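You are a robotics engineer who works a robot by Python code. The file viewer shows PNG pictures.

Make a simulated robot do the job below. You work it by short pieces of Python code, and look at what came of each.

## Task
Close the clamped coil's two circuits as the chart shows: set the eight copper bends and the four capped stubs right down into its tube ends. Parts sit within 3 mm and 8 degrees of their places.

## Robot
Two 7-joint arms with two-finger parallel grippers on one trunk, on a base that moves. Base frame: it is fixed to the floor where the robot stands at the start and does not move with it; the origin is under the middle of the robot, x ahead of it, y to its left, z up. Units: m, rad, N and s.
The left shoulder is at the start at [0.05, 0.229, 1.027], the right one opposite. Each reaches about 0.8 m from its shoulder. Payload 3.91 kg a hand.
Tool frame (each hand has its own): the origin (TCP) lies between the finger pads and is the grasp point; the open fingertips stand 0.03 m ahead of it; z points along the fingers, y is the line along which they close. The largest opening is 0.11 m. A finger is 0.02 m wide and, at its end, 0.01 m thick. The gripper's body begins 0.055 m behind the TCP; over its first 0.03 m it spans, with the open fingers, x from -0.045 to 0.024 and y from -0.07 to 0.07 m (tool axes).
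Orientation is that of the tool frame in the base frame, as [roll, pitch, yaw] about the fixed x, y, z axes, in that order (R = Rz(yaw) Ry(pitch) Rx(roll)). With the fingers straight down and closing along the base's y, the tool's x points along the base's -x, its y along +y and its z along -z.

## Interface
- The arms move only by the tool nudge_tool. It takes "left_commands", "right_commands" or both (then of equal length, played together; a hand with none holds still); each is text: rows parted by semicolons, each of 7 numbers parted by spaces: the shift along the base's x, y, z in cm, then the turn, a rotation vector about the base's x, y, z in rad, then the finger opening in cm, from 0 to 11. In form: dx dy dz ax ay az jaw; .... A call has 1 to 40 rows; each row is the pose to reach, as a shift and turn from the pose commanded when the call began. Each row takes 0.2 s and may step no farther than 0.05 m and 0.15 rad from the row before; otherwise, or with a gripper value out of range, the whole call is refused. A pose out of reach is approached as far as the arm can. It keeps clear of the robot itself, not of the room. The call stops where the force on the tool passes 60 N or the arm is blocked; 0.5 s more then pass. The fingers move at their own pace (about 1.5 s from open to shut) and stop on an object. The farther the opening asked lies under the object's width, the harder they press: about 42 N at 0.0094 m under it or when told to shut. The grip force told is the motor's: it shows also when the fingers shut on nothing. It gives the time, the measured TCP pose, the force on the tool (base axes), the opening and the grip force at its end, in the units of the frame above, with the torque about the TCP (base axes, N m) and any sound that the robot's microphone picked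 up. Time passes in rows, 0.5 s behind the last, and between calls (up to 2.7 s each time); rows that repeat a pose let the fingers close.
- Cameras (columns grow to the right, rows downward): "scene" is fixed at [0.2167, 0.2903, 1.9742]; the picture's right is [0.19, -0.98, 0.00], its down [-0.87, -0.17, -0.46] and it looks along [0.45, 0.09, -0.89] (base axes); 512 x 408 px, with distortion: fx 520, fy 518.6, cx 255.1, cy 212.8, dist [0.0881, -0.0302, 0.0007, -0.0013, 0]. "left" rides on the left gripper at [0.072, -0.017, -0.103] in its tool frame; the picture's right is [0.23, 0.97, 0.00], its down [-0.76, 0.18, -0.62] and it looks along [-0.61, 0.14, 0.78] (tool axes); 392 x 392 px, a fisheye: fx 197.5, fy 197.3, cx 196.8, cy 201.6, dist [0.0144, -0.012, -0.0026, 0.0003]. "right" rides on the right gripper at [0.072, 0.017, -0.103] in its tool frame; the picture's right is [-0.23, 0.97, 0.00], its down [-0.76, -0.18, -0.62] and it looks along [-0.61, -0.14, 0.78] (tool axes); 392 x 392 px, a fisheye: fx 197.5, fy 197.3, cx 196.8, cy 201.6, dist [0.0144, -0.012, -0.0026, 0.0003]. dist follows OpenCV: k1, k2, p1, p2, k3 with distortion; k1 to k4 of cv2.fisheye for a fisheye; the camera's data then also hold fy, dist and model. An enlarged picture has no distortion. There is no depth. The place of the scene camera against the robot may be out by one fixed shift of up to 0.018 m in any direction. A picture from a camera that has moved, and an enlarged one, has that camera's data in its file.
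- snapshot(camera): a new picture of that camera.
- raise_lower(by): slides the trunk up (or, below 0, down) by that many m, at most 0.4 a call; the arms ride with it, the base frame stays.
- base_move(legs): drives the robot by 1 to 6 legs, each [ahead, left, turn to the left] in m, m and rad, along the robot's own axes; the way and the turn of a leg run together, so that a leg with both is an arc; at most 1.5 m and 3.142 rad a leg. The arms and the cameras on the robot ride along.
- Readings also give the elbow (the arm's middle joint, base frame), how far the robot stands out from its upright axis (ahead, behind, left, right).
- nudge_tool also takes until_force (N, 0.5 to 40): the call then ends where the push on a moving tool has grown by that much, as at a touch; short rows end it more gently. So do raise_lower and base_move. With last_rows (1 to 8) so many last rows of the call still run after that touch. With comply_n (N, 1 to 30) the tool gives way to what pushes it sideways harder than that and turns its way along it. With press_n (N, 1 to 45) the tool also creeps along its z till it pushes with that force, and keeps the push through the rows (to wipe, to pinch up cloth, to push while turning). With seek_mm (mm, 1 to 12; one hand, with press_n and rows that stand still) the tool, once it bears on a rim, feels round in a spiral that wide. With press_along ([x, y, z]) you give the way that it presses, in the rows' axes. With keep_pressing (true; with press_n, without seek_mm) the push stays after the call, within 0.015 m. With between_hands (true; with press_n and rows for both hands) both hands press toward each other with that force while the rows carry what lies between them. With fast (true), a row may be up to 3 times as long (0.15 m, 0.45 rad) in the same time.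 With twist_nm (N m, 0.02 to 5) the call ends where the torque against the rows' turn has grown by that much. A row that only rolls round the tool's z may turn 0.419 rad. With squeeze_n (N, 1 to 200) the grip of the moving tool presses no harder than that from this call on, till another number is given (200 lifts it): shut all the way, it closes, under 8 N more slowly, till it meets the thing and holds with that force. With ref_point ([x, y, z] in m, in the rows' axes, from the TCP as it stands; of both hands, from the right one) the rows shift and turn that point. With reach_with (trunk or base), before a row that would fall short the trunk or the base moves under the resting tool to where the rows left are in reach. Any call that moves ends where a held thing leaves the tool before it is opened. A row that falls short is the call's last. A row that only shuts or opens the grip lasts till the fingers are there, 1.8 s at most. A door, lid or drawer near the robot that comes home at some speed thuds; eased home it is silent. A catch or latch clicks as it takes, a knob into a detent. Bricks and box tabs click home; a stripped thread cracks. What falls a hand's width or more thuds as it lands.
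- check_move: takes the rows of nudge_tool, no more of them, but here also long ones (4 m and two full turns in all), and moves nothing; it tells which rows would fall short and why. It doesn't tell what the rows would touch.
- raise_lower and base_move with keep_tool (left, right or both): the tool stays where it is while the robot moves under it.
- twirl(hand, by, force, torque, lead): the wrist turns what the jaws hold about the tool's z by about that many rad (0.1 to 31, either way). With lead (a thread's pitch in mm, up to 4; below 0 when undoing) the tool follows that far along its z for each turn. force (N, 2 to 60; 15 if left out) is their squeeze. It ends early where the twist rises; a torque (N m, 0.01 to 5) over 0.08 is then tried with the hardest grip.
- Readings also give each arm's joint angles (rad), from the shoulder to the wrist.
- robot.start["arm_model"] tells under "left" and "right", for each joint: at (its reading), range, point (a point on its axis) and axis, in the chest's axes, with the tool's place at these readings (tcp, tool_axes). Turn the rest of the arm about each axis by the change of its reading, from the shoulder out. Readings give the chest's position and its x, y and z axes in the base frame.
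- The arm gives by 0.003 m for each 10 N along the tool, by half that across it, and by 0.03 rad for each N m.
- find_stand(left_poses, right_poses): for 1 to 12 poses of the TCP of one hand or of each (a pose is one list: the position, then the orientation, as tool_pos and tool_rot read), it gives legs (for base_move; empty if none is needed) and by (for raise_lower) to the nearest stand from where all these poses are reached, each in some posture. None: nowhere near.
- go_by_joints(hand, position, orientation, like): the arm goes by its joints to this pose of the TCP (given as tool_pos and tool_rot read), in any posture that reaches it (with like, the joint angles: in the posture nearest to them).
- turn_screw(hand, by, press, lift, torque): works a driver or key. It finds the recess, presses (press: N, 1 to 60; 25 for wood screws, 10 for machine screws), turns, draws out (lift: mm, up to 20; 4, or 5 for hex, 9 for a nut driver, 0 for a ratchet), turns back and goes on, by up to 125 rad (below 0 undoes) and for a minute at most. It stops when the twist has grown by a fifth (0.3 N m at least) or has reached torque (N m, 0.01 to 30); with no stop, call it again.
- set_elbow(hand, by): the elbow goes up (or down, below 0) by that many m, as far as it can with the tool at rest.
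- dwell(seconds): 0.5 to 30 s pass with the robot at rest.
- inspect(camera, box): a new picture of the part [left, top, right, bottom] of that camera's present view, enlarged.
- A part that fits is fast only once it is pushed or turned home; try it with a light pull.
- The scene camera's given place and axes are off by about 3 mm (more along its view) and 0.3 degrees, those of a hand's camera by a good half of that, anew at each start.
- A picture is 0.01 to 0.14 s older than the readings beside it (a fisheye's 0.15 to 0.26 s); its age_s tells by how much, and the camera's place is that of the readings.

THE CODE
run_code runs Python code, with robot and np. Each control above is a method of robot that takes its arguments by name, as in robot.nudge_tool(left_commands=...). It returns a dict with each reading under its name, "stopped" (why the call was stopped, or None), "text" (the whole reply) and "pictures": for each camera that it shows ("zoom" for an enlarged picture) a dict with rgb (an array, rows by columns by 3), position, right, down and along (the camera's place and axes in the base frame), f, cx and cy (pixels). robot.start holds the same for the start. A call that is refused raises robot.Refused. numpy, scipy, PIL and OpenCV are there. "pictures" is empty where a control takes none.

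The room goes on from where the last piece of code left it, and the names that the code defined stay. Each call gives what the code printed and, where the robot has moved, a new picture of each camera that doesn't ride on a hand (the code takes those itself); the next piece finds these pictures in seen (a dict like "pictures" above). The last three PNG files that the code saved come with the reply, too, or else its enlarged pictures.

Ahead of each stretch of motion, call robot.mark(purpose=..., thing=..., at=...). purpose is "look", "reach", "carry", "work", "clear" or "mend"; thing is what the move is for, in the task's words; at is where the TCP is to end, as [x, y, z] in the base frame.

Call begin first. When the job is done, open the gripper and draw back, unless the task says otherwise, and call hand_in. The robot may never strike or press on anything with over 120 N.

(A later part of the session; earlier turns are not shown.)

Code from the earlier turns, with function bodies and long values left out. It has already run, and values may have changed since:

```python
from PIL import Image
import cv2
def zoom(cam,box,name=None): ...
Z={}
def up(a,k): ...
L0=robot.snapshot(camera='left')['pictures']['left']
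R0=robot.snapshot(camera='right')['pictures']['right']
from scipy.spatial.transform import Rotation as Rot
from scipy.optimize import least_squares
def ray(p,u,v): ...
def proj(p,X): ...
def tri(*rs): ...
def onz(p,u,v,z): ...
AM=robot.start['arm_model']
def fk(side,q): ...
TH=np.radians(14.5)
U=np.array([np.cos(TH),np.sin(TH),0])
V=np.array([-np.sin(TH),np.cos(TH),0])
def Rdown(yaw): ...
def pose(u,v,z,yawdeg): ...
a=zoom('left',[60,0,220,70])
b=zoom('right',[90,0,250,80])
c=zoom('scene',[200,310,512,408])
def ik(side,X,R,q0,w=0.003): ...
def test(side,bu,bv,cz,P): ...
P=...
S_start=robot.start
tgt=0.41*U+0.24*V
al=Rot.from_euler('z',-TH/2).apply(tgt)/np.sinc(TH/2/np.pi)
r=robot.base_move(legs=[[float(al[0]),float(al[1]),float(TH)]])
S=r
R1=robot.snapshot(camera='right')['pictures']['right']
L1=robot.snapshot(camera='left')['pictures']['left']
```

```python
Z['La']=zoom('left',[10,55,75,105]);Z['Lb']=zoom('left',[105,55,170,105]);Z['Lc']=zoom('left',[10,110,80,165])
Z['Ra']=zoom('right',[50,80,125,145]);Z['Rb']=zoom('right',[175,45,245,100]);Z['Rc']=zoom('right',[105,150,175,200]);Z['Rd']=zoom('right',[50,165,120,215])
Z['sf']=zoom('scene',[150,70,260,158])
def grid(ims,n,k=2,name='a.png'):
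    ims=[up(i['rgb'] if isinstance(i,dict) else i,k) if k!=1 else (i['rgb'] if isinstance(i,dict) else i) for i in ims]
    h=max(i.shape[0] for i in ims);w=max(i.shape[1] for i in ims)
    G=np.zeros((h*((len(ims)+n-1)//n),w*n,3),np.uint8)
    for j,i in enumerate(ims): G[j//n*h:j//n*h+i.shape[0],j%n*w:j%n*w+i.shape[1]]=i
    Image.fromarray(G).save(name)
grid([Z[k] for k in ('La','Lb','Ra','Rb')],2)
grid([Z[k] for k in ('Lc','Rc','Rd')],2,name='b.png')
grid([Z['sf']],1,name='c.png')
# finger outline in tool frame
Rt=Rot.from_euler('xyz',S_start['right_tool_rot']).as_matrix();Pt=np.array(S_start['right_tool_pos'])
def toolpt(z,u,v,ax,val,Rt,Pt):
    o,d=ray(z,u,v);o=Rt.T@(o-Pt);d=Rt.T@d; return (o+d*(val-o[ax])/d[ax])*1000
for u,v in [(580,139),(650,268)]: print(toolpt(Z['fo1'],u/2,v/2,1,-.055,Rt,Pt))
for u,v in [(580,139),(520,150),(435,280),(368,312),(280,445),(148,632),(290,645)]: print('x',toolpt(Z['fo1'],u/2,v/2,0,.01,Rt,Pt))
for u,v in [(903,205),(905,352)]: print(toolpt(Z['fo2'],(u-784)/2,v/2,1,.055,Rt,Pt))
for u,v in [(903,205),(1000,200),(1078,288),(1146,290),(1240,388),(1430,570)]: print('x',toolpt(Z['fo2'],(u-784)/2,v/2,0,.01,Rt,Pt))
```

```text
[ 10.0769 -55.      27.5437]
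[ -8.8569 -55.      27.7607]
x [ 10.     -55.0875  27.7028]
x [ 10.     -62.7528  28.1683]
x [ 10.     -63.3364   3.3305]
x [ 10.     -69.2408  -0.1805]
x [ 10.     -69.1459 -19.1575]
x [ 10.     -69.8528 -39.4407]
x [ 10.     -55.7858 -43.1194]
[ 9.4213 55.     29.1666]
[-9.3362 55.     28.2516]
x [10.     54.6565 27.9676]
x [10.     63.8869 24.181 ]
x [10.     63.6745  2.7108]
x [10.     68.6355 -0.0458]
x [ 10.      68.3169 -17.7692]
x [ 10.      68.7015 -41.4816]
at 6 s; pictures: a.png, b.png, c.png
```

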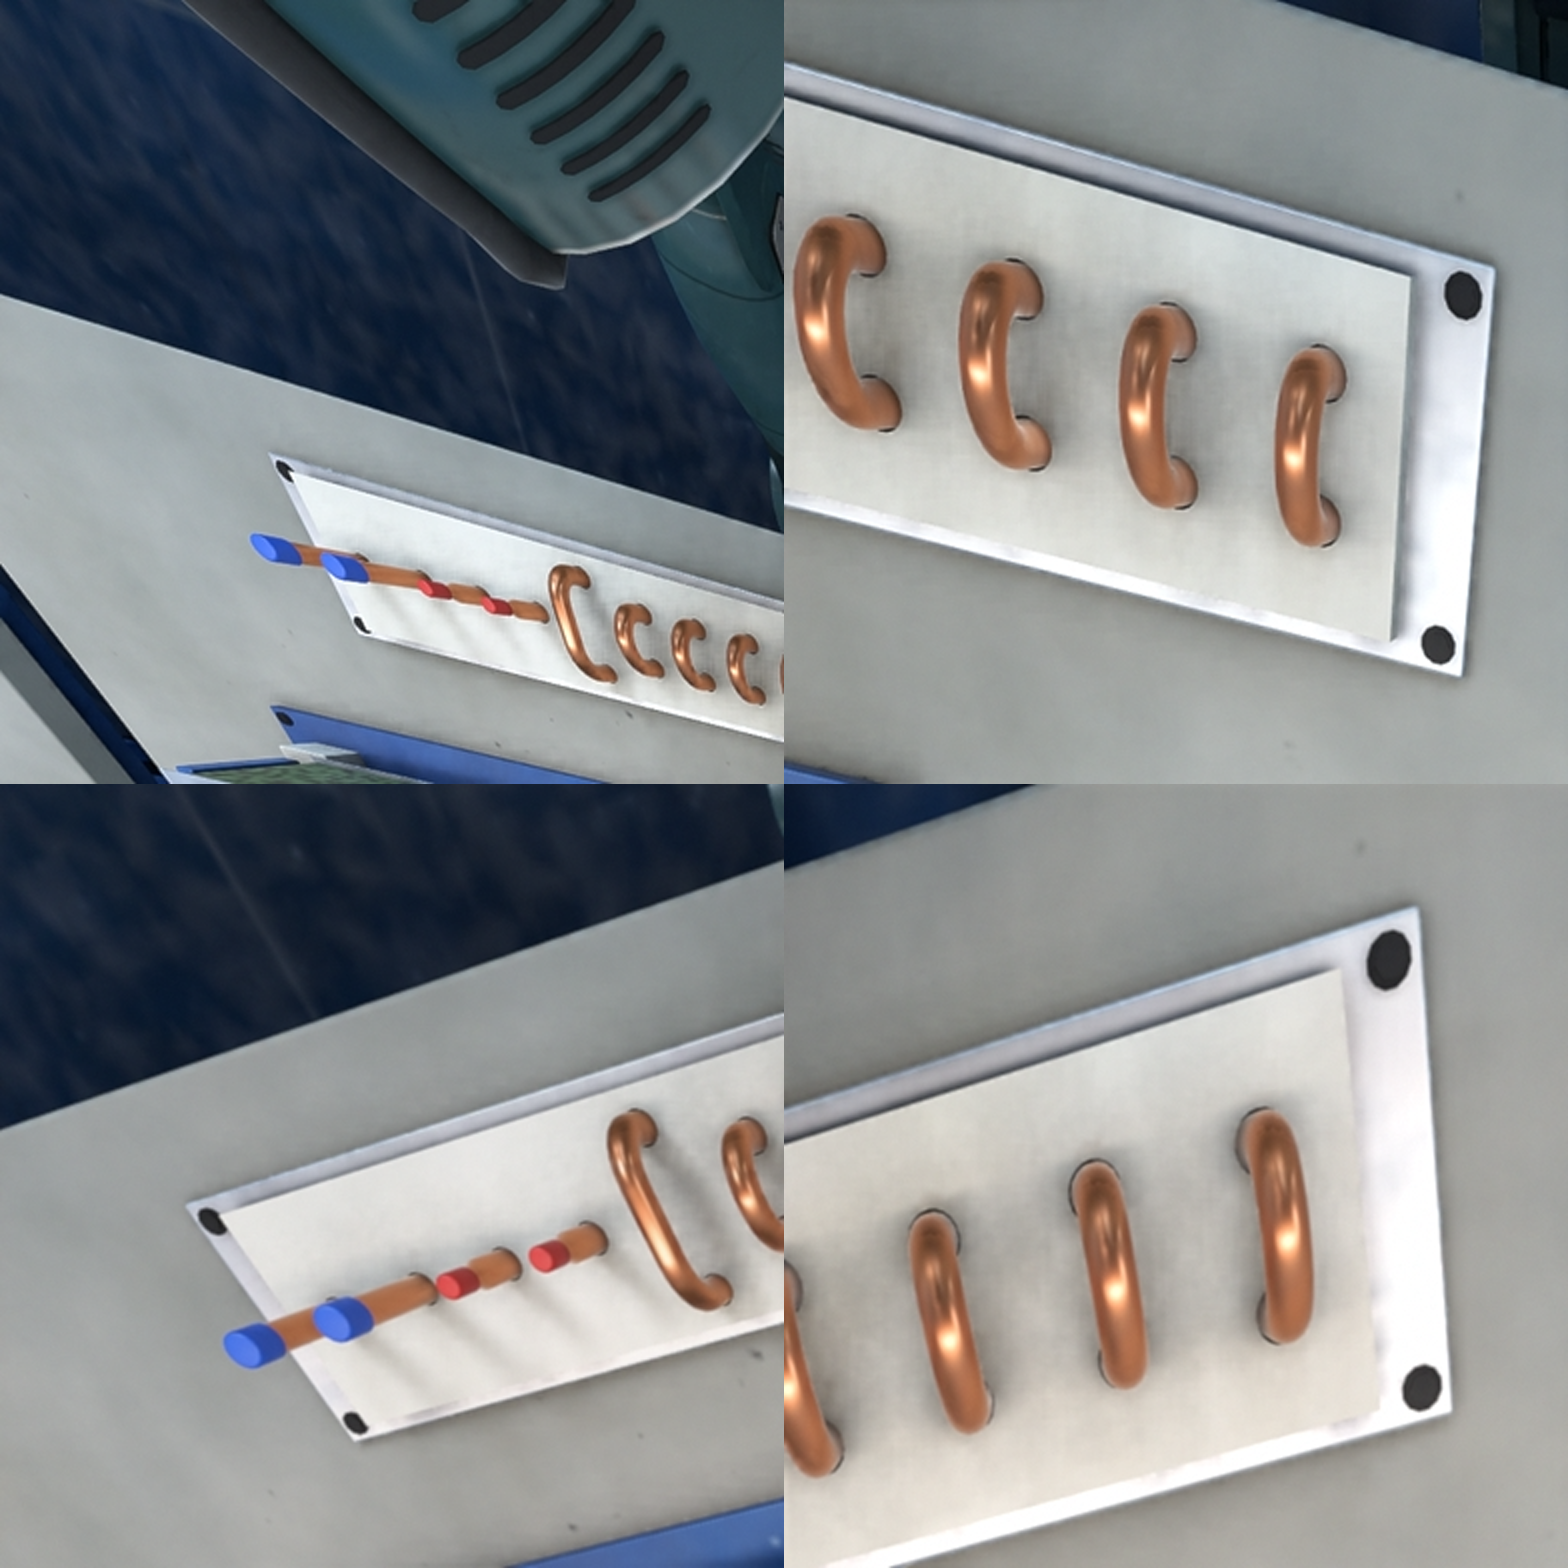

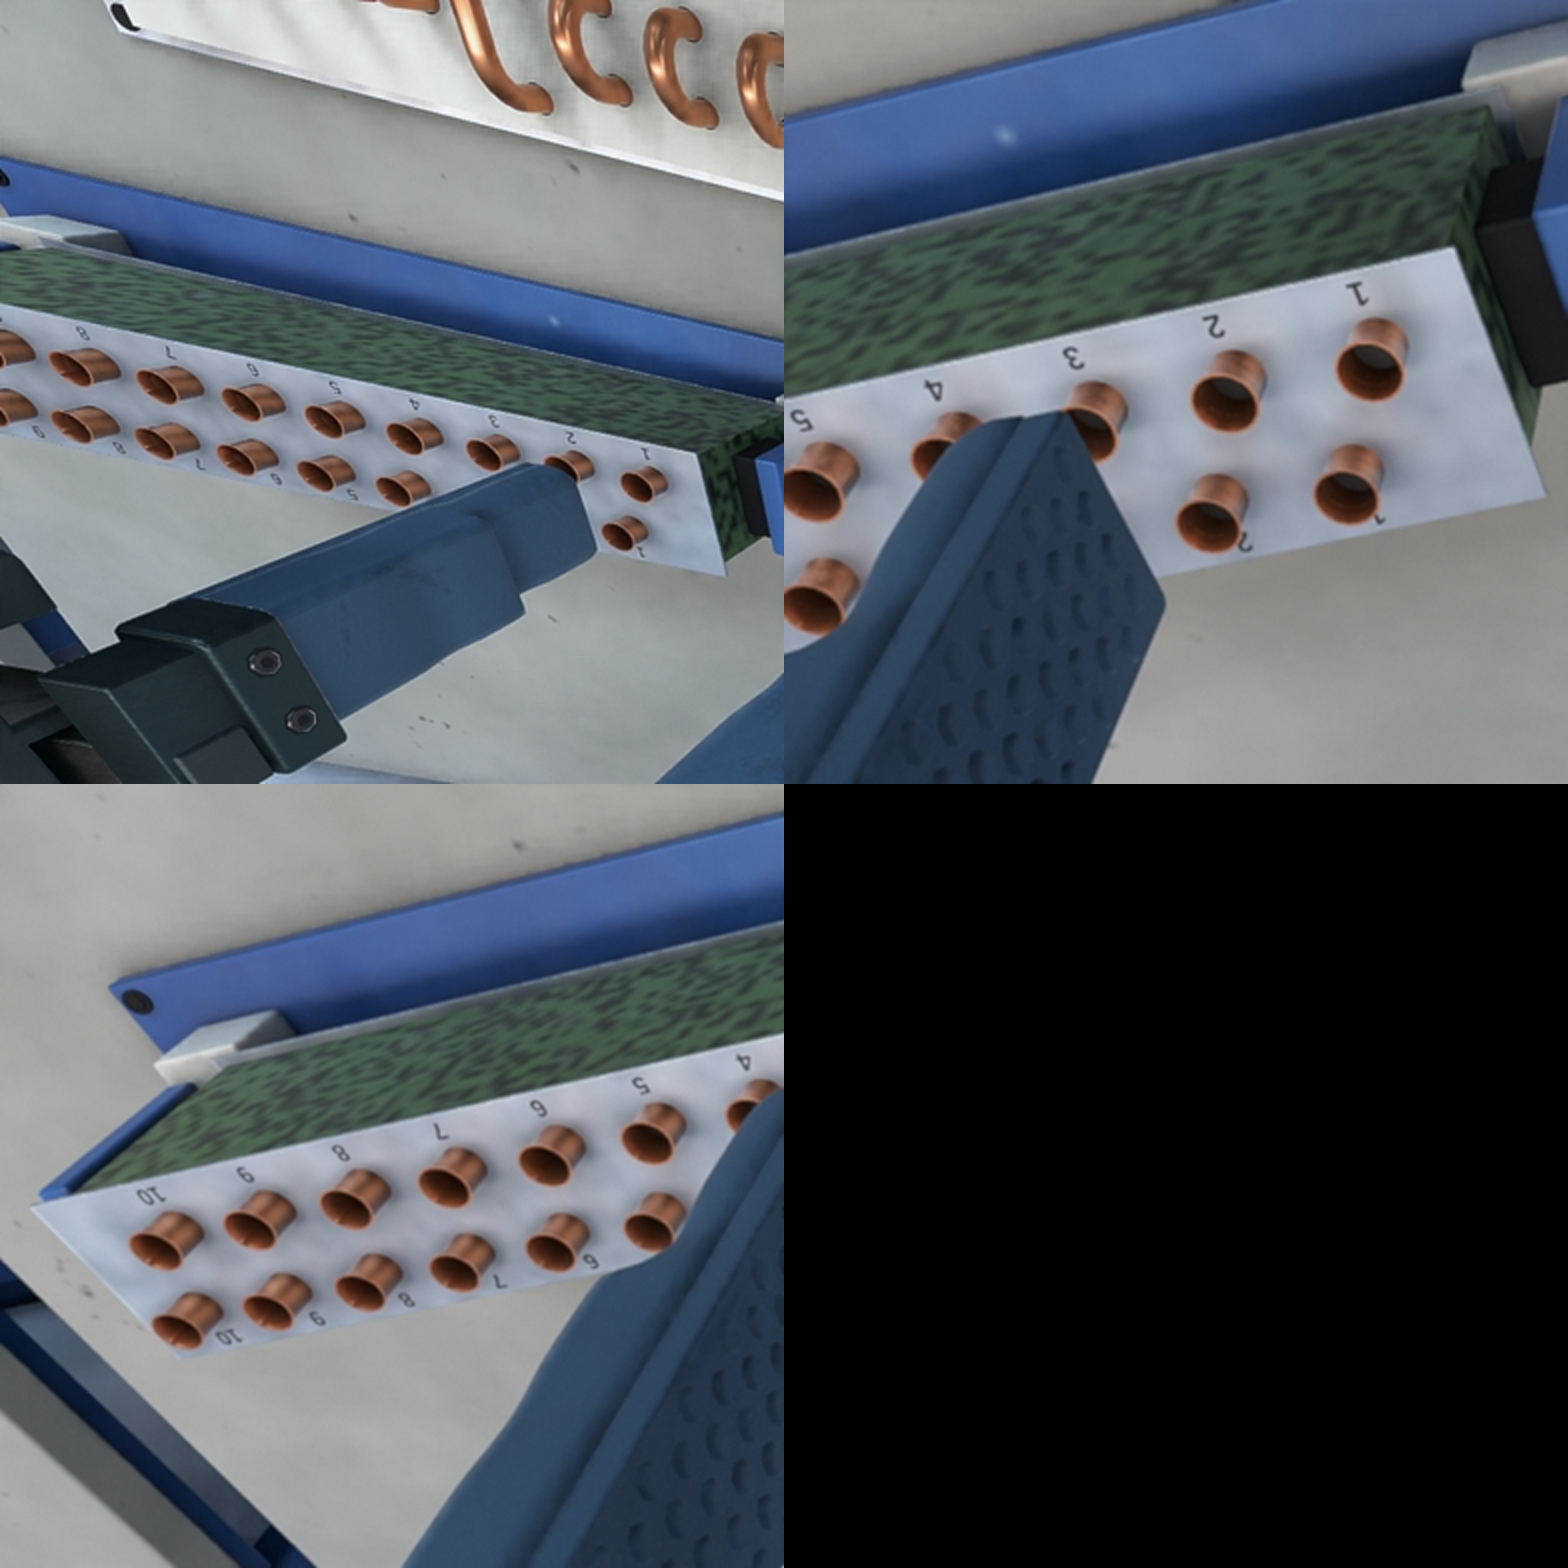

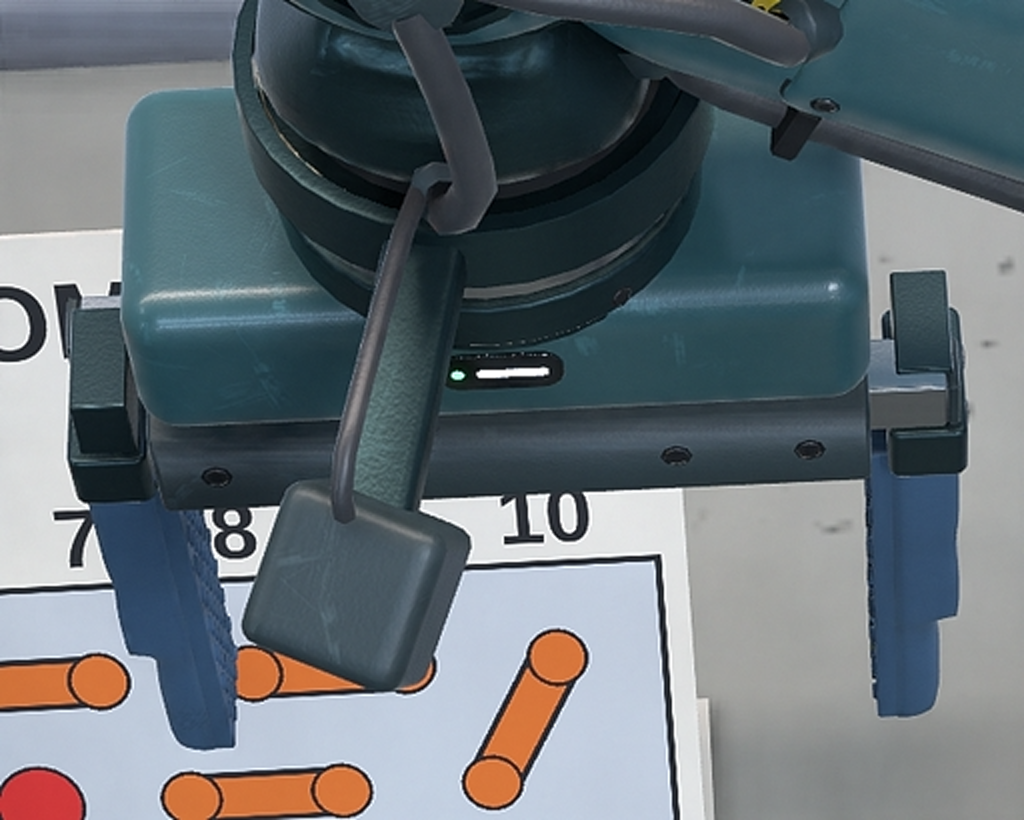

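```python
def g(u,v): return ((u%784+.5)/2-.5,(v%784+.5)/2-.5)
OBS={
'FL':[('Lb',g(1463,295)),('Rb',g(1388,959)),('r1',g(587,1049)),('t1',(52,343))],
'BL':[('Lb',g(1437,644)),('Rb',g(1422,1387)),('l1',g(600,453)),('t1',(53,114))],
'FR':[('Ra',g(211,1220)),('r2',g(863,1261)),('t3',(463,283))],
'BR':[('Ra',g(354,1423)),('t3',(419,82))],
'wFL':[('Lb',g(1410,275)),('Rb',g(1340,969)),('r1',g(573,1072)),('t1',(86,334))],
'wBL':[('Lb',g(1391,640)),('l1',g(570,477)),('t1',(86,100))],
'cFL':[('Rc',g(1454,247)),('Lc',g(695,453)),('c1',(75,309))],
'cBL':[('Rc',g(1545,497)),('Lc',g(724,576)),('c1',(61,144))],
'cFR':[('Rd',g(31,1205)),('c3',(427,276))],
'F1':[('Rc',g(1371,371)),('Lc',g(640,486)),('c1',(144,237))],
'B1':[('Rc',g(1347,497)),('Lc',g(620,536)),('c1',(186,160))],
'F5':[('Rd',g(647,1141)),('Lc',g(324,419)),('c2',(160,214))],
'F10':[('Rd',g(156,1250)),('c3',(307,215))],
'B10':[('Rd',g(178,1329)),('c3',(338,141))],
'red1':[('Ra',g(543,1257)),('La',g(490,604)),('t3',(68,151))],
'red2':[('Ra',g(452,1284)),('La',g(427,586)),('t3',(175,145))],
'blu1':[('Ra',g(335,1322)),('La',g(336,566)),('t3',(292,121))],
'blu2':[('Ra',g(245,1349)),('La',g(266,547)),('t3',(400,114))],
}
CAM={k:('scene' if k[0] in 'ct' else 'left' if k[0] in 'lL' else 'right') for k in Z}
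def corr(p,c):
    # c: 3 shifts (camera axes, m), 3 rotations (camera axes)
    A=np.stack([p['right'],p['down'],p['along']],1); u_,_,vt=np.linalg.svd(A);A=u_@vt
    B=A@Rot.from_rotvec(c[3:6]).as_matrix(); q=dict(p); q['position']=np.array(p['position'])+A@c[:3]
    q['right'],q['down'],q['along']=B.T; return q
def uvz(X): X=np.array(X); return np.stack([X@U,X@V,X[...,2]],-1)
def bundle():
    names=list(OBS); X0=np.array([tri(*[ray(Z[k],*uv) for k,uv in OBS[n]])[0] for n in names])
    sig=np.r_[[.0015]*3,[.002]*3,[.0015]*3,[.002]*3,[.01]*3,[.004]*3]
    def f(x):
        c={'right':x[:6],'left':x[6:12],'scene':x[12:18]}; X=x[18:].reshape(-1,3); res=[x[:18]/sig]; cache={}
        for i,n in enumerate(names):
            for k,uv in OBS[n]:
                if k not in cache: cache[k]=corr(Z[k],c[CAM[k]])
                res.append((proj(cache[k],X[i])[0]-uv)/0.7)
        return np.concatenate(res)
    s=least_squares(f,np.r_[np.zeros(18),X0.ravel()],x_scale=.001,loss='soft_l1')
    print(s.x[:18].reshape(3,6)*1000,np.sqrt(np.mean(s.fun[18:]**2))*.7)
    return dict(zip(names,s.x[18:].reshape(-1,3))),s.x[:18].reshape(3,6)
PT,CC=bundle()
for n in PT: print(n,PT[n],uvz(PT[n]))
```

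```text
[[-0.705  -0.9235 -1.2416  1.0701 -0.0447  2.3852]
 [ 0.0469  1.7328  1.8566 -0.0737  0.6265 -1.6356]
 [-6.364   6.2585 -0.0202  1.1925  2.785   0.2497]] 0.3614669499339548
FL [0.5522 0.549  0.8241] [0.6721 0.3932 0.8241]
BL [0.6432 0.573  0.8251] [0.7661 0.3937 0.8251]
FR [ 0.6975 -0.0042  0.8245] [ 0.6742 -0.1787  0.8245]
BR [0.7885 0.0198 0.8251] [ 0.7683 -0.1783  0.8251]
wFL [0.5549 0.5351 0.8353] [0.6712 0.3791 0.8353]
wBL [0.6475 0.5597 0.8356] [0.7671 0.3798 0.8356]
cFL [0.8143 0.3817 0.9649] [0.8839 0.1657 0.9649]
cBL [0.8848 0.4001 0.967 ] [0.9568 0.1658 0.967 ]
cFR [ 0.9204 -0.0211  0.9647] [ 0.8858 -0.2509  0.9647]
F1 [0.8419 0.3608 0.9779] [0.9054 0.1385 0.9779]
B1 [0.8784 0.3509 0.9789] [0.9383 0.1198 0.9789]
F5 [0.8792 0.2133 0.9802] [ 0.9046 -0.0136  0.9802]
F10 [0.9282 0.0287 0.9802] [ 0.9058 -0.2046  0.9802]
B10 [0.9651 0.0182 0.9793] [ 0.9389 -0.224   0.9793]
red1 [0.6993 0.1753 0.8834] [ 0.7209 -0.0054  0.8834]
red2 [0.7106 0.1319 0.8832] [ 0.721  -0.0502  0.8832]
blu1 [0.7223 0.0884 0.9011] [ 0.7215 -0.0953  0.9011]
blu2 [0.7338 0.0451 0.9016] [ 0.7217 -0.1401  0.9016]
at 6 s; pictures: none, as the robot has not moved
```

```python
from scipy.ndimage import map_coordinates, gaussian_filter
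def W(u,v,z): return u*U+v*V+np.array([0,0,z])
def bendline(span,Rb,leg,n=14,step=.002):
    # origin: apex of the centre line; x along the span, z up; leg = depth of leg ends under the apex
    h=span/2; C=[];T=[]
    for z in np.arange(-leg,-Rb,step): C.append([-h,0,z]);T.append([0,0,1])
    for a in np.linspace(0,np.pi/2,n,endpoint=False): C.append([-h+Rb-Rb*np.cos(a),0,-Rb+Rb*np.sin(a)]);T.append([np.sin(a),0,np.cos(a)])
    if h-Rb>.002:
        for x in np.linspace(-h+Rb,0,7,endpoint=False): C.append([x,0,0]);T.append([1,0,0])
    C=np.array(C,float);T=np.array(T,float)
    return np.vstack([C,[[0,0,0]],(C*[-1,1,1])[::-1]]),np.vstack([T,[[1,0,0]],(T*[1,1,-1])[::-1]])
def sil(cam,C,T,r):
    d=C-cam['position']; dp=d-T*np.sum(d*T,1)[:,None]; L=np.linalg.norm(dp,axis=1)[:,None]; e=dp/L
    n=np.cross(T,e); r=np.broadcast_to(r,(len(C),))[:,None]; s=np.clip(r/L,0,.999); c=np.sqrt(1-s*s)
    N=np.vstack([n*c-e*s,-n*c-e*s]); return np.vstack([C,C])+N*np.vstack([r,r]),N
def copper(rgb):
    a=gaussian_filter(rgb.astype(float),(0.7,0.7,0)); return (a[...,0]-a[...,2])
def draw(cam,pts,k=2,img=None,col=(0,255,0),px=False):
    if img is None: img=np.ascontiguousarray(up(cam['rgb'],k))
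    for u,v in (pts if px else proj(cam,pts)):
        if abs(u)<3000 and abs(v)<3000: cv2.circle(img,(int(((u+.5)*k-.5)*16),int(((v+.5)*k-.5)*16)),18,col,-1,cv2.LINE_AA,4)
    return img
def cam(k): return corr(Z[k],CC[['right','left','scene'].index(CAM[k])])
def slot(i): v=-0.1401+0.045*(12-i); return np.array([0.7206-(v-0.05)*0.0035,v])
ims=[]
for k in ('Lb','r1','Ra','l2'):
    c=cam(k);im=None
    for i in range(1,9):
        C,T=bendline(.0381 if i<8 else .066,.01905,.0255)
        Rz=Rot.from_euler('z',TH).as_matrix()
        P_,N_=sil(c,C@Rz.T+W(*slot(i),0.861),T@Rz.T,.0065)
        im=draw(c,P_,img=im)
    ims.append(im)
grid(ims,2,1)
```

```text
at 6 s; pictures: a.png
```

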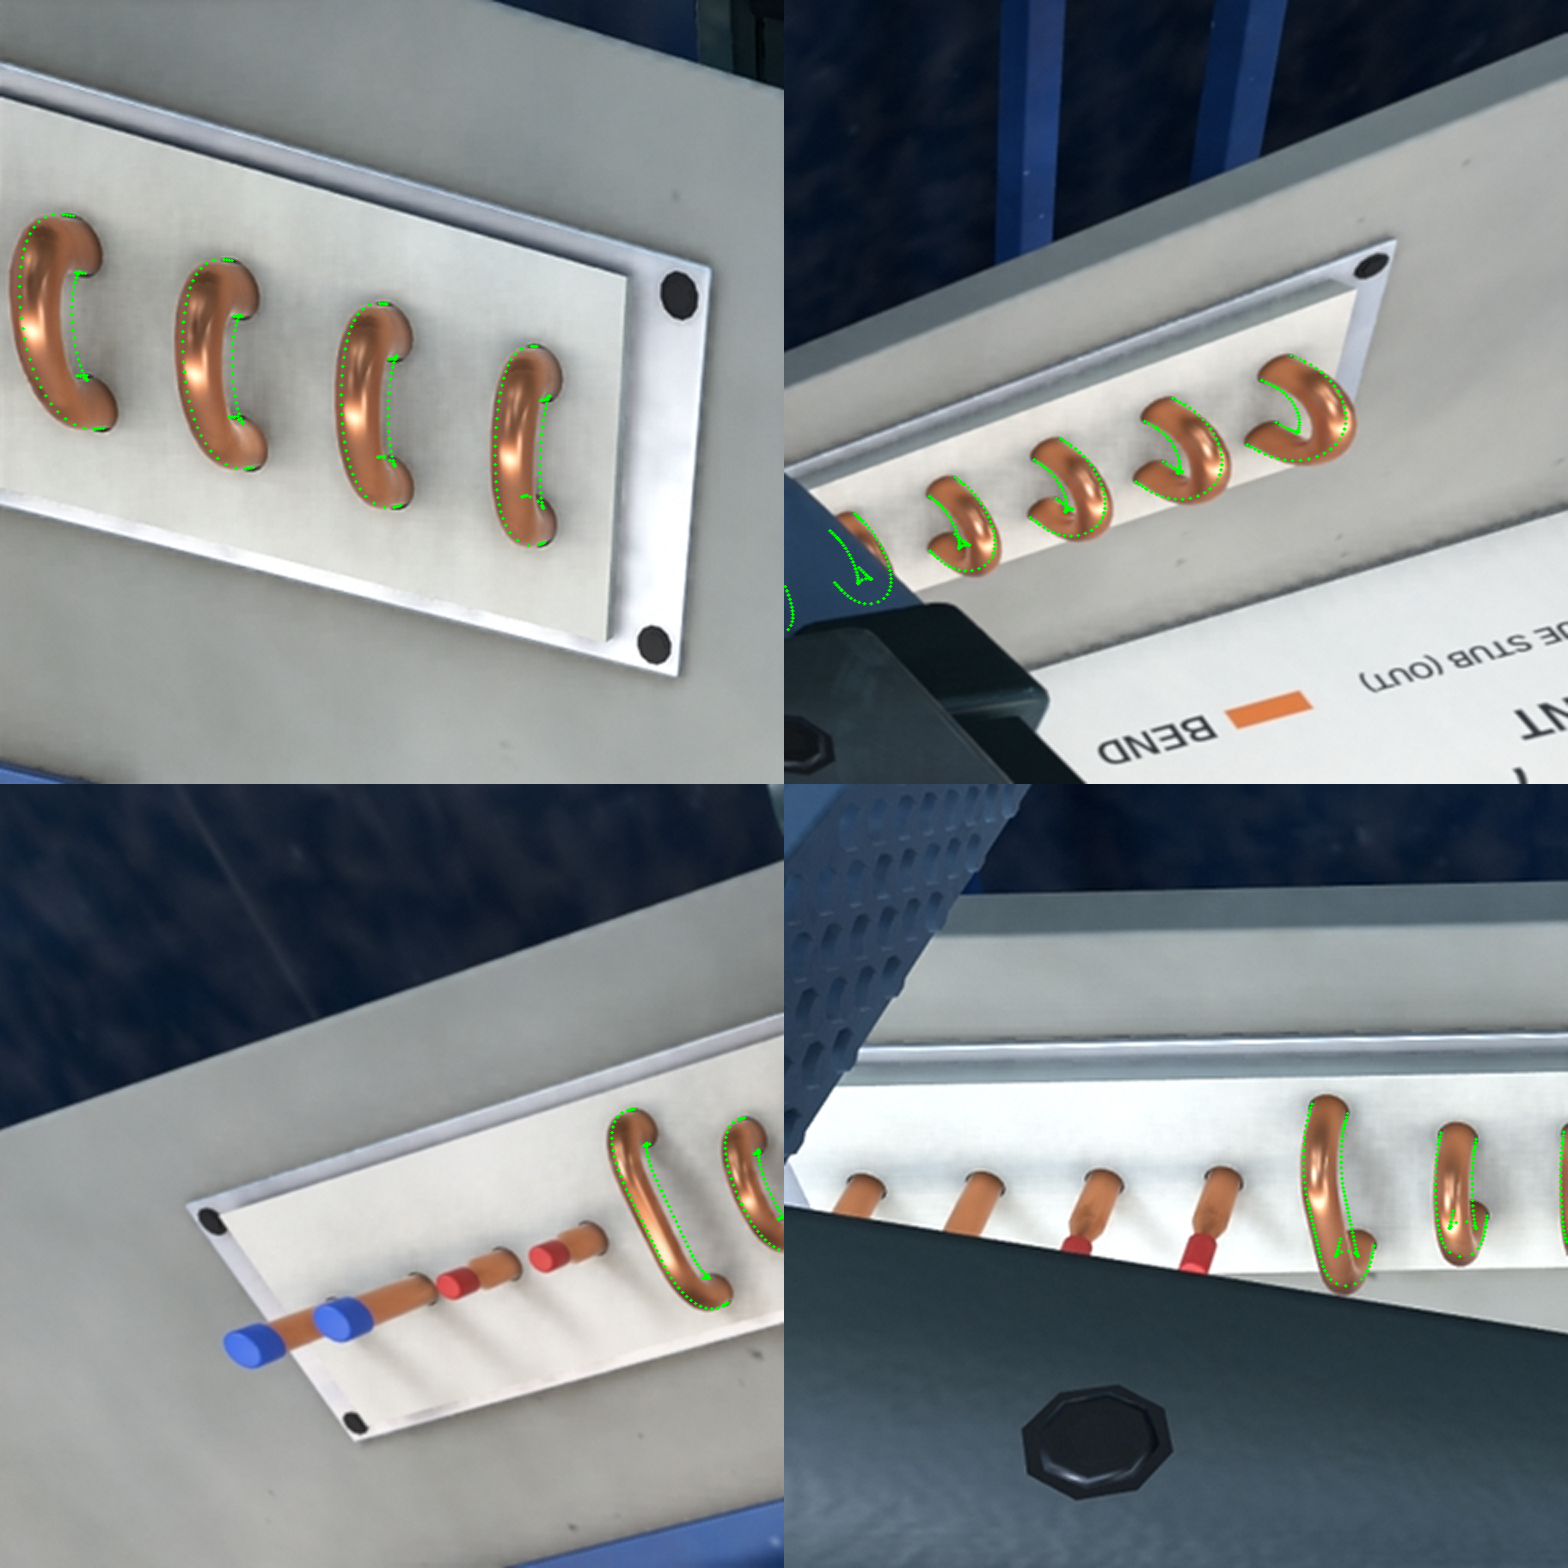

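```python
from scipy.interpolate import PchipInterpolator
from scipy.ndimage import gaussian_filter1d
def cur(): return np.array(S['right_tool_pos']),Rot.from_euler('xyz',S['right_tool_rot']).as_matrix()
def RY(deg): return Rdown(TH+np.radians(deg))
JAW=11.0
def fmt(rows): return '; '.join(' '.join('%.4f'%x for x in r) for r in rows)
def plan(pts,Rend,jaw=None,rot=(0,1),jw=(0,1),vmax=.042,blend=.02,nmin=2,acc=2.5):
    P0,R0_=cur(); pts=np.vstack([P0]+list(pts)); d=np.r_[0,np.cumsum(np.linalg.norm(np.diff(pts,axis=0),axis=1))]
    L=max(d[-1],1e-6); M=600; s=np.linspace(0,1,M); Q=np.stack([np.interp(s*L,d,pts[:,i]) for i in range(3)],1)
    if len(pts)>2:
        E=np.vstack([2*Q[0]-Q[:0:-1],Q,2*Q[-1]-Q[-2::-1]]); Q=gaussian_filter1d(E,blend/2/L*M,axis=0)[M-1:2*M-1]
    rv=Rot.from_matrix(Rend@R0_.T).as_rotvec()
    def ramp(a):
        x=np.clip((s-a[0])/(a[1]-a[0]),0,1); return x
    fr=ramp(rot); fj=ramp(jw); jaw=JAW if jaw is None else jaw
    cost=np.r_[0,np.cumsum(np.maximum(np.linalg.norm(np.diff(Q,axis=0),axis=1)/vmax,np.diff(fr)*np.linalg.norm(rv)/.135)+1e-9)]
    n=max(nmin,int(np.ceil(cost[-1]+acc))); t=np.arange(n)+.5; vel=np.minimum(1,np.minimum(t,n-t)/acc); c=np.cumsum(vel)/vel.sum()*cost[-1]
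    si=np.interp(c,cost,s)
    return [list((np.array([np.interp(x,s,Q[:,i]) for i in range(3)])-P0)*100)+list(rv*np.interp(x,s,fr))+[JAW+(jaw-JAW)*np.interp(x,s,fj)] for x in si]
def status(r=None):
    P,R=cur(); e=Rot.from_matrix(R@RY(0).T).as_euler('zyx',degrees=True); zt=R[:,2]
    print('t',S['clock'],'uvz',uvz(P),'yaw %.2f'%e[0],'lean(u,v) deg %.2f %.2f'%(np.degrees(zt@U),np.degrees(zt@V)),'F',np.round(uvz(S['right_ft_force']),1),'T',np.round(uvz(S['right_torque']),2),'w',S['right_gripper_width'],S['right_gripper_force'],'stop',S['stopped'])
    for l in S['text'].split('\n'):
        if not l.startswith(('clock','left_','right_tool','right_ft_force:','right_torque','right_gripper','right_joint','right_elbow','trunk','robot x','stands','chest')): print('   |',l)
def run(rows,**kw):
    global S,JAW
    S=robot.nudge_tool(right_commands=fmt(rows),**kw); JAW=rows[-1][6]; status(); return S
def mark(p_,thing,at): robot.mark(purpose=p_,thing=thing,at=[float(x) for x in at])
def look(X,half,key=None,camn='right'):
    # enlarged picture round a point; half in m
    pc=robot.snapshot(camera=camn)['pictures'][camn]
    c=proj(pc,X)[0]; h=pc['f']*half/np.linalg.norm(X-pc['position']); Hh,Ww=pc['rgb'].shape[:2]
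    z=zoom(camn,[int(max(0,c[0]-h)),int(max(0,c[1]-h)),int(min(Ww,c[0]+h)),int(min(Hh,c[1]+h))])
    z['tool']=cur()
    if key: Z[key]=z;CAM[key]=camn
    return z
rows=plan([W(*slot(1),0.935)],RY(0),2.6,jw=(.2,.9))
print(robot.check_move(right_commands=fmt(rows))['text'])
mark('reach','copper bend',W(*slot(1),0.8805))
run(rows); print(S['right_joint angles'],S['chest position'],S['pictures'].keys())
look(W(*slot(1),.85),.045,'h1a');look(W(*slot(3),.85),.07,'h1b');look(PT['wBL'],.04,'h1c');look(PT['wFL'],.04,'h1d')
grid([Z[k] for k in('h1a','h1b','h1c','h1d')],2)
grid([robot.snapshot(camera='right')['pictures']['right']],1,name='b.png')
```

```text
every row is in reach
t 8.8 uvz [0.7206 0.3555 0.9359] yaw -0.26 lean(u,v) deg 0.06 0.21 F [0.  1.2 0.1] T [-0.02  0.01  0.02] w 0.0255 0.1 stop None
   | right joints allow a turn about the tool's z of: [4.189, -1.571]
[1.787, -0.147, -1.897, 1.733, -1.407, 1.185, -1.326] [0.3438, 0.341, 1.1764] dict_keys([])
at 9 s; pictures: scene, a.png, b.png
```

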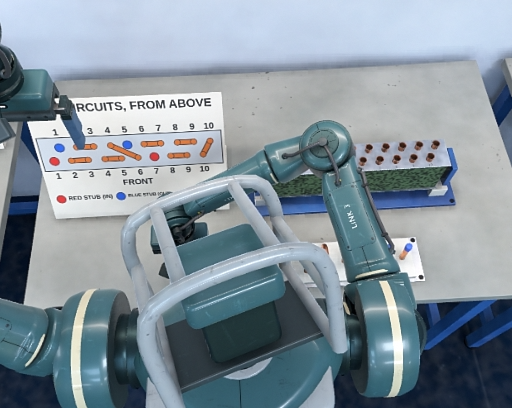

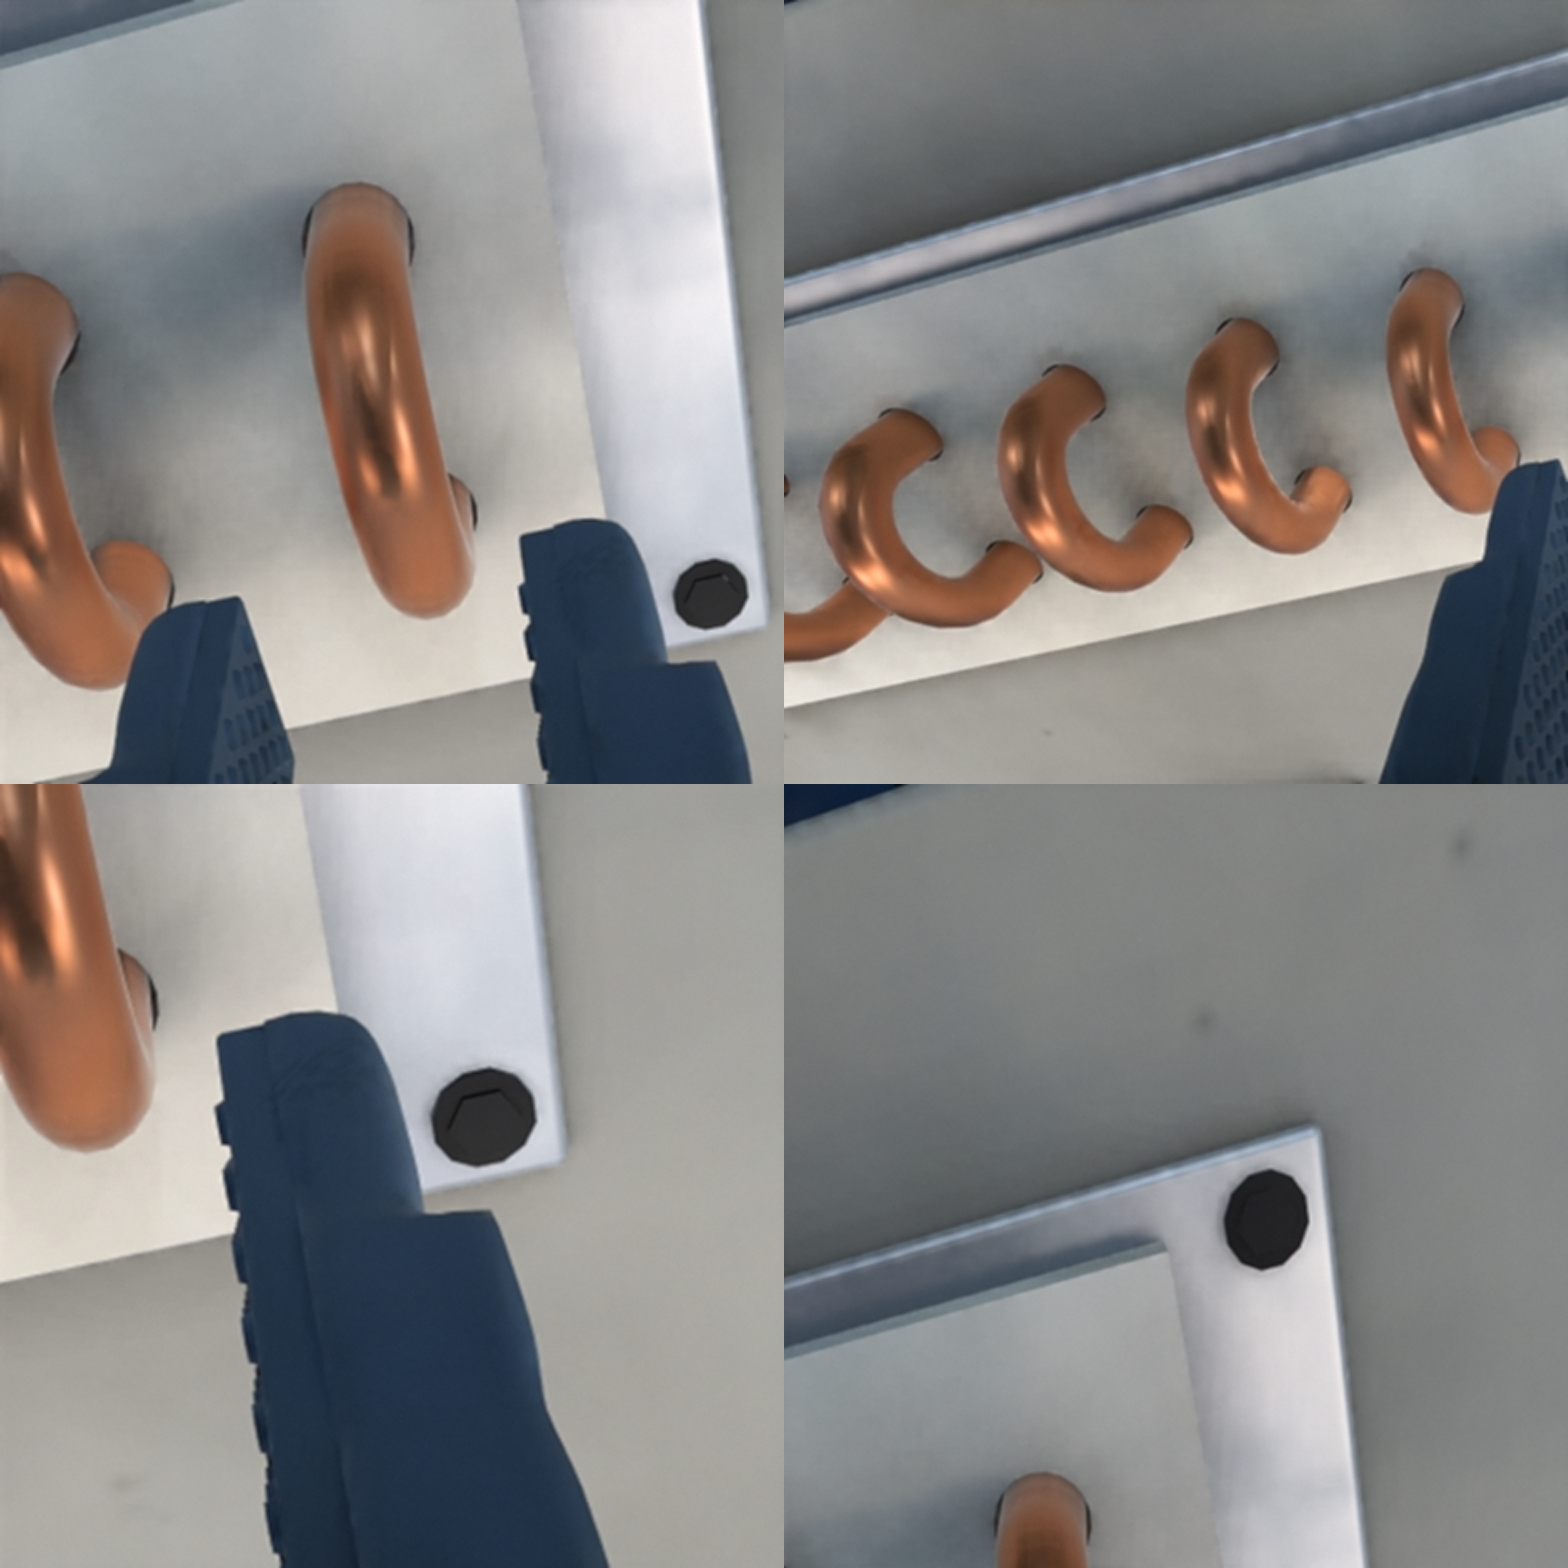

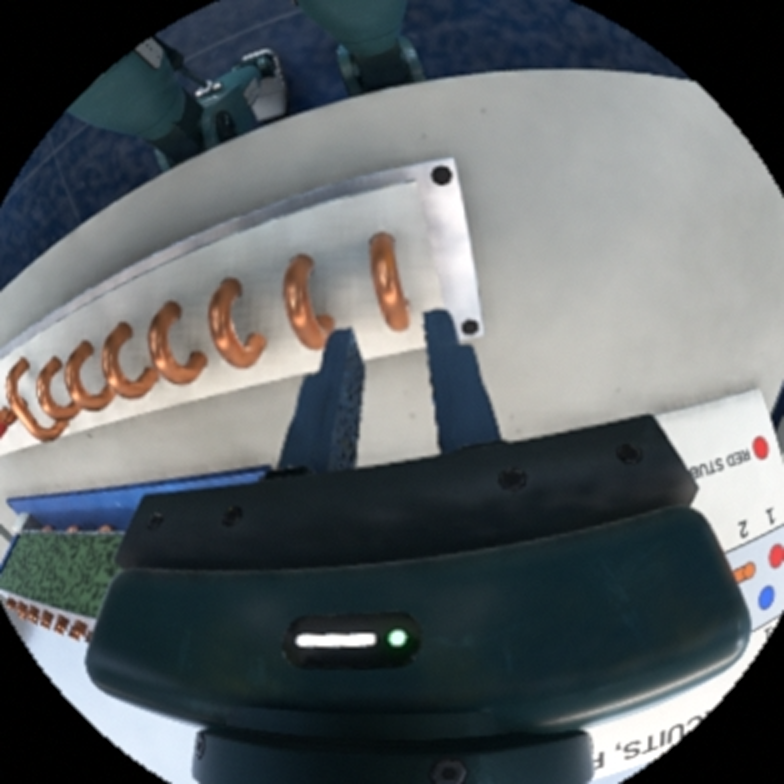

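```python
OBS['FL'].append(('h1d',g(1266,1220)));OBS['BL'].append(('h1c',g(484,1116)));OBS['wFL'].append(('h1d',g(1166,1250)))
OBS['sp1']=[('h1d',g(1461,846)),('Rb',g(1361,847)),('Lb',g(1460,196)),('r1',g(577,1004))]
PT,CC=bundle()
for n in PT: print(n,uvz(PT[n]))
def findedges(c,ch,P_,N_,rad,thr=4):
    a=proj(c,P_); n=proj(c,P_+N_*1e-4)-a; n/=np.linalg.norm(n,axis=1)[:,None]
    t=np.arange(-rad-2,rad+2.01,.25); xy=a[:,None,:]+t[None,:,None]*n[:,None,:]
    Hh,Ww=ch.shape; ins=((xy[...,0]>1)&(xy[...,0]<Ww-2)&(xy[...,1]>1)&(xy[...,1]<Hh-2)).all(1)
    val=map_coordinates(ch,[xy[...,1],xy[...,0]],order=1,mode='nearest'); gr=-gaussian_filter1d(val,2.5,axis=1,order=1)*4
    j=np.argmax(gr[:,8:-8],1)+8; i=np.arange(len(a)); ok=ins&(gr[i,j]>thr)&(j>8)&(j<len(t)-9)
    ok&=val[i,np.minimum(j+12,len(t)-1)]<30
    return a+t[j][:,None]*n,n,ok
def edgefit(cams,model,x0,sig,rads=(10,5,3,2),show=False):
    chs=[copper(c['rgb']) for c in cams]; x=np.array(x0,float); x0=x.copy(); sig=np.array(sig,float)
    for rad in rads:
        E=[findedges(c,ch,*model(c,x),rad) for c,ch in zip(cams,chs)]
        def f(y):
            return np.concatenate([(np.sum((proj(c,model(c,y)[0])-e)*n,1))[ok]/.5 for c,(e,n,ok) in zip(cams,E)])
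        def ff(y):
            r=f(y); k=max(1,rad/3); return np.r_[np.sign(r)*k*np.sqrt(np.log1p((r/k)**2)),(y-x0)/sig]
        x=least_squares(ff,x,x_scale=sig).x
    r=f(x)*.5; info=(len(r),round(float(np.median(abs(r))),2))
    ims=[draw(c,e[ok],img=draw(c,model(c,x)[0]),col=(0,0,255),px=True) for c,(e,n,ok) in zip(cams,E)] if show else None
    return x,info,ims
def traybend(c,x):
    C,T=bendline(x[6],min(x[7],x[6]/2),.0251,step=.004); R_=Rot.from_euler('z',TH).as_matrix()@Rot.from_rotvec(x[3:6]).as_matrix()
    return sil(c,C@R_.T+W(*x[:3]),T@R_.T,x[8])
for i,ks in [(1,['h1a']),(1,['h1a','Lb','r1','Rb']),(3,['h1b']),(4,['h1b']),(3,['h1b','Lb','r1','Rb']),(4,['h1b','Lb','r1']),(8,['Ra','l2','La','t2'])]:
    x,info,ims=edgefit([cam(k) for k in ks],traybend,[*slot(i),.8635,0,0,0,.0381 if i<8 else .066,.01905,.00635],[.002,.002,.002,.02,.003,.01,1e-5,1e-6,.0003],show=True)
    print(i,ks,slot(i),x*1000,info)
    if i==3 and len(ks)>1: grid(ims,2,1)
```

```text
[[-0.5544 -0.1784 -0.6402  4.423  -0.9142  1.4303]
 [ 0.1363  1.5507  2.533   1.9127  0.2601 -1.6939]
 [-6.8336  5.931   0.2126  0.0662  3.5481 -0.4755]] 13.339522835948264
FL [0.6713 0.3928 0.8233]
BL [0.7651 0.3932 0.8235]
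FR [ 0.6733 -0.179   0.8243]
BR [ 0.7674 -0.1787  0.825 ]
wFL [0.6702 0.3786 0.8347]
wBL [0.7662 0.3794 0.8344]
cFL [0.8834 0.1653 0.9639]
cBL [0.9562 0.1655 0.9659]
cFR [ 0.8854 -0.2514  0.964 ]
F1 [0.9049 0.1382 0.977 ]
B1 [0.9377 0.1195 0.978 ]
F5 [ 0.9041 -0.014   0.9795]
F10 [ 0.9054 -0.205   0.9794]
B10 [ 0.9386 -0.2245  0.9784]
red1 [ 0.7201 -0.0058  0.8831]
red2 [ 0.7202 -0.0507  0.8829]
blu1 [ 0.7207 -0.0957  0.9009]
blu2 [ 0.7209 -0.1405  0.9014]
sp1 [0.6479 0.3909 0.816 ]
1 ['h1a'] [0.7195 0.3549] [719.4485 353.908  862.8546   4.2634   0.035    3.9915  38.0999  19.05     6.2089] (46, 0.2)
1 ['h1a', 'Lb', 'r1', 'Rb'] [0.7195 0.3549] [718.3029 354.2518 865.6275   3.1423  -2.878    4.4383  38.0997  19.05     6.0687] (223, 0.28)
3 ['h1b'] [0.7198 0.2649] [719.2362 263.0181 863.4467  25.2189   0.1295   0.0632  38.0999  19.05     6.1502] (59, 0.19)
4 ['h1b'] [0.72   0.2199] [718.8785 219.3984 865.5037   8.8811   0.1894   2.9926  38.1004  19.05     5.9504] (63, 0.25)
3 ['h1b', 'Lb', 'r1', 'Rb'] [0.7198 0.2649] [718.5911 264.222  865.2994  12.2658  -4.3519   2.6704  38.0978  19.05     6.0302] (226, 0.26)
4 ['h1b', 'Lb', 'r1'] [0.72   0.2199] [719.0742 218.9587 865.3507  15.9029  -1.4727  -1.9903  38.1011  19.05     6.0266] (170, 0.32)
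8 ['Ra', 'l2', 'La', 't2'] [0.7206 0.0399] [719.5535  39.4925 866.0314   4.9103  -3.8951   2.4247  65.9991  19.05     6.0738] (333, 0.28)
at 9 s; pictures: a.png
```

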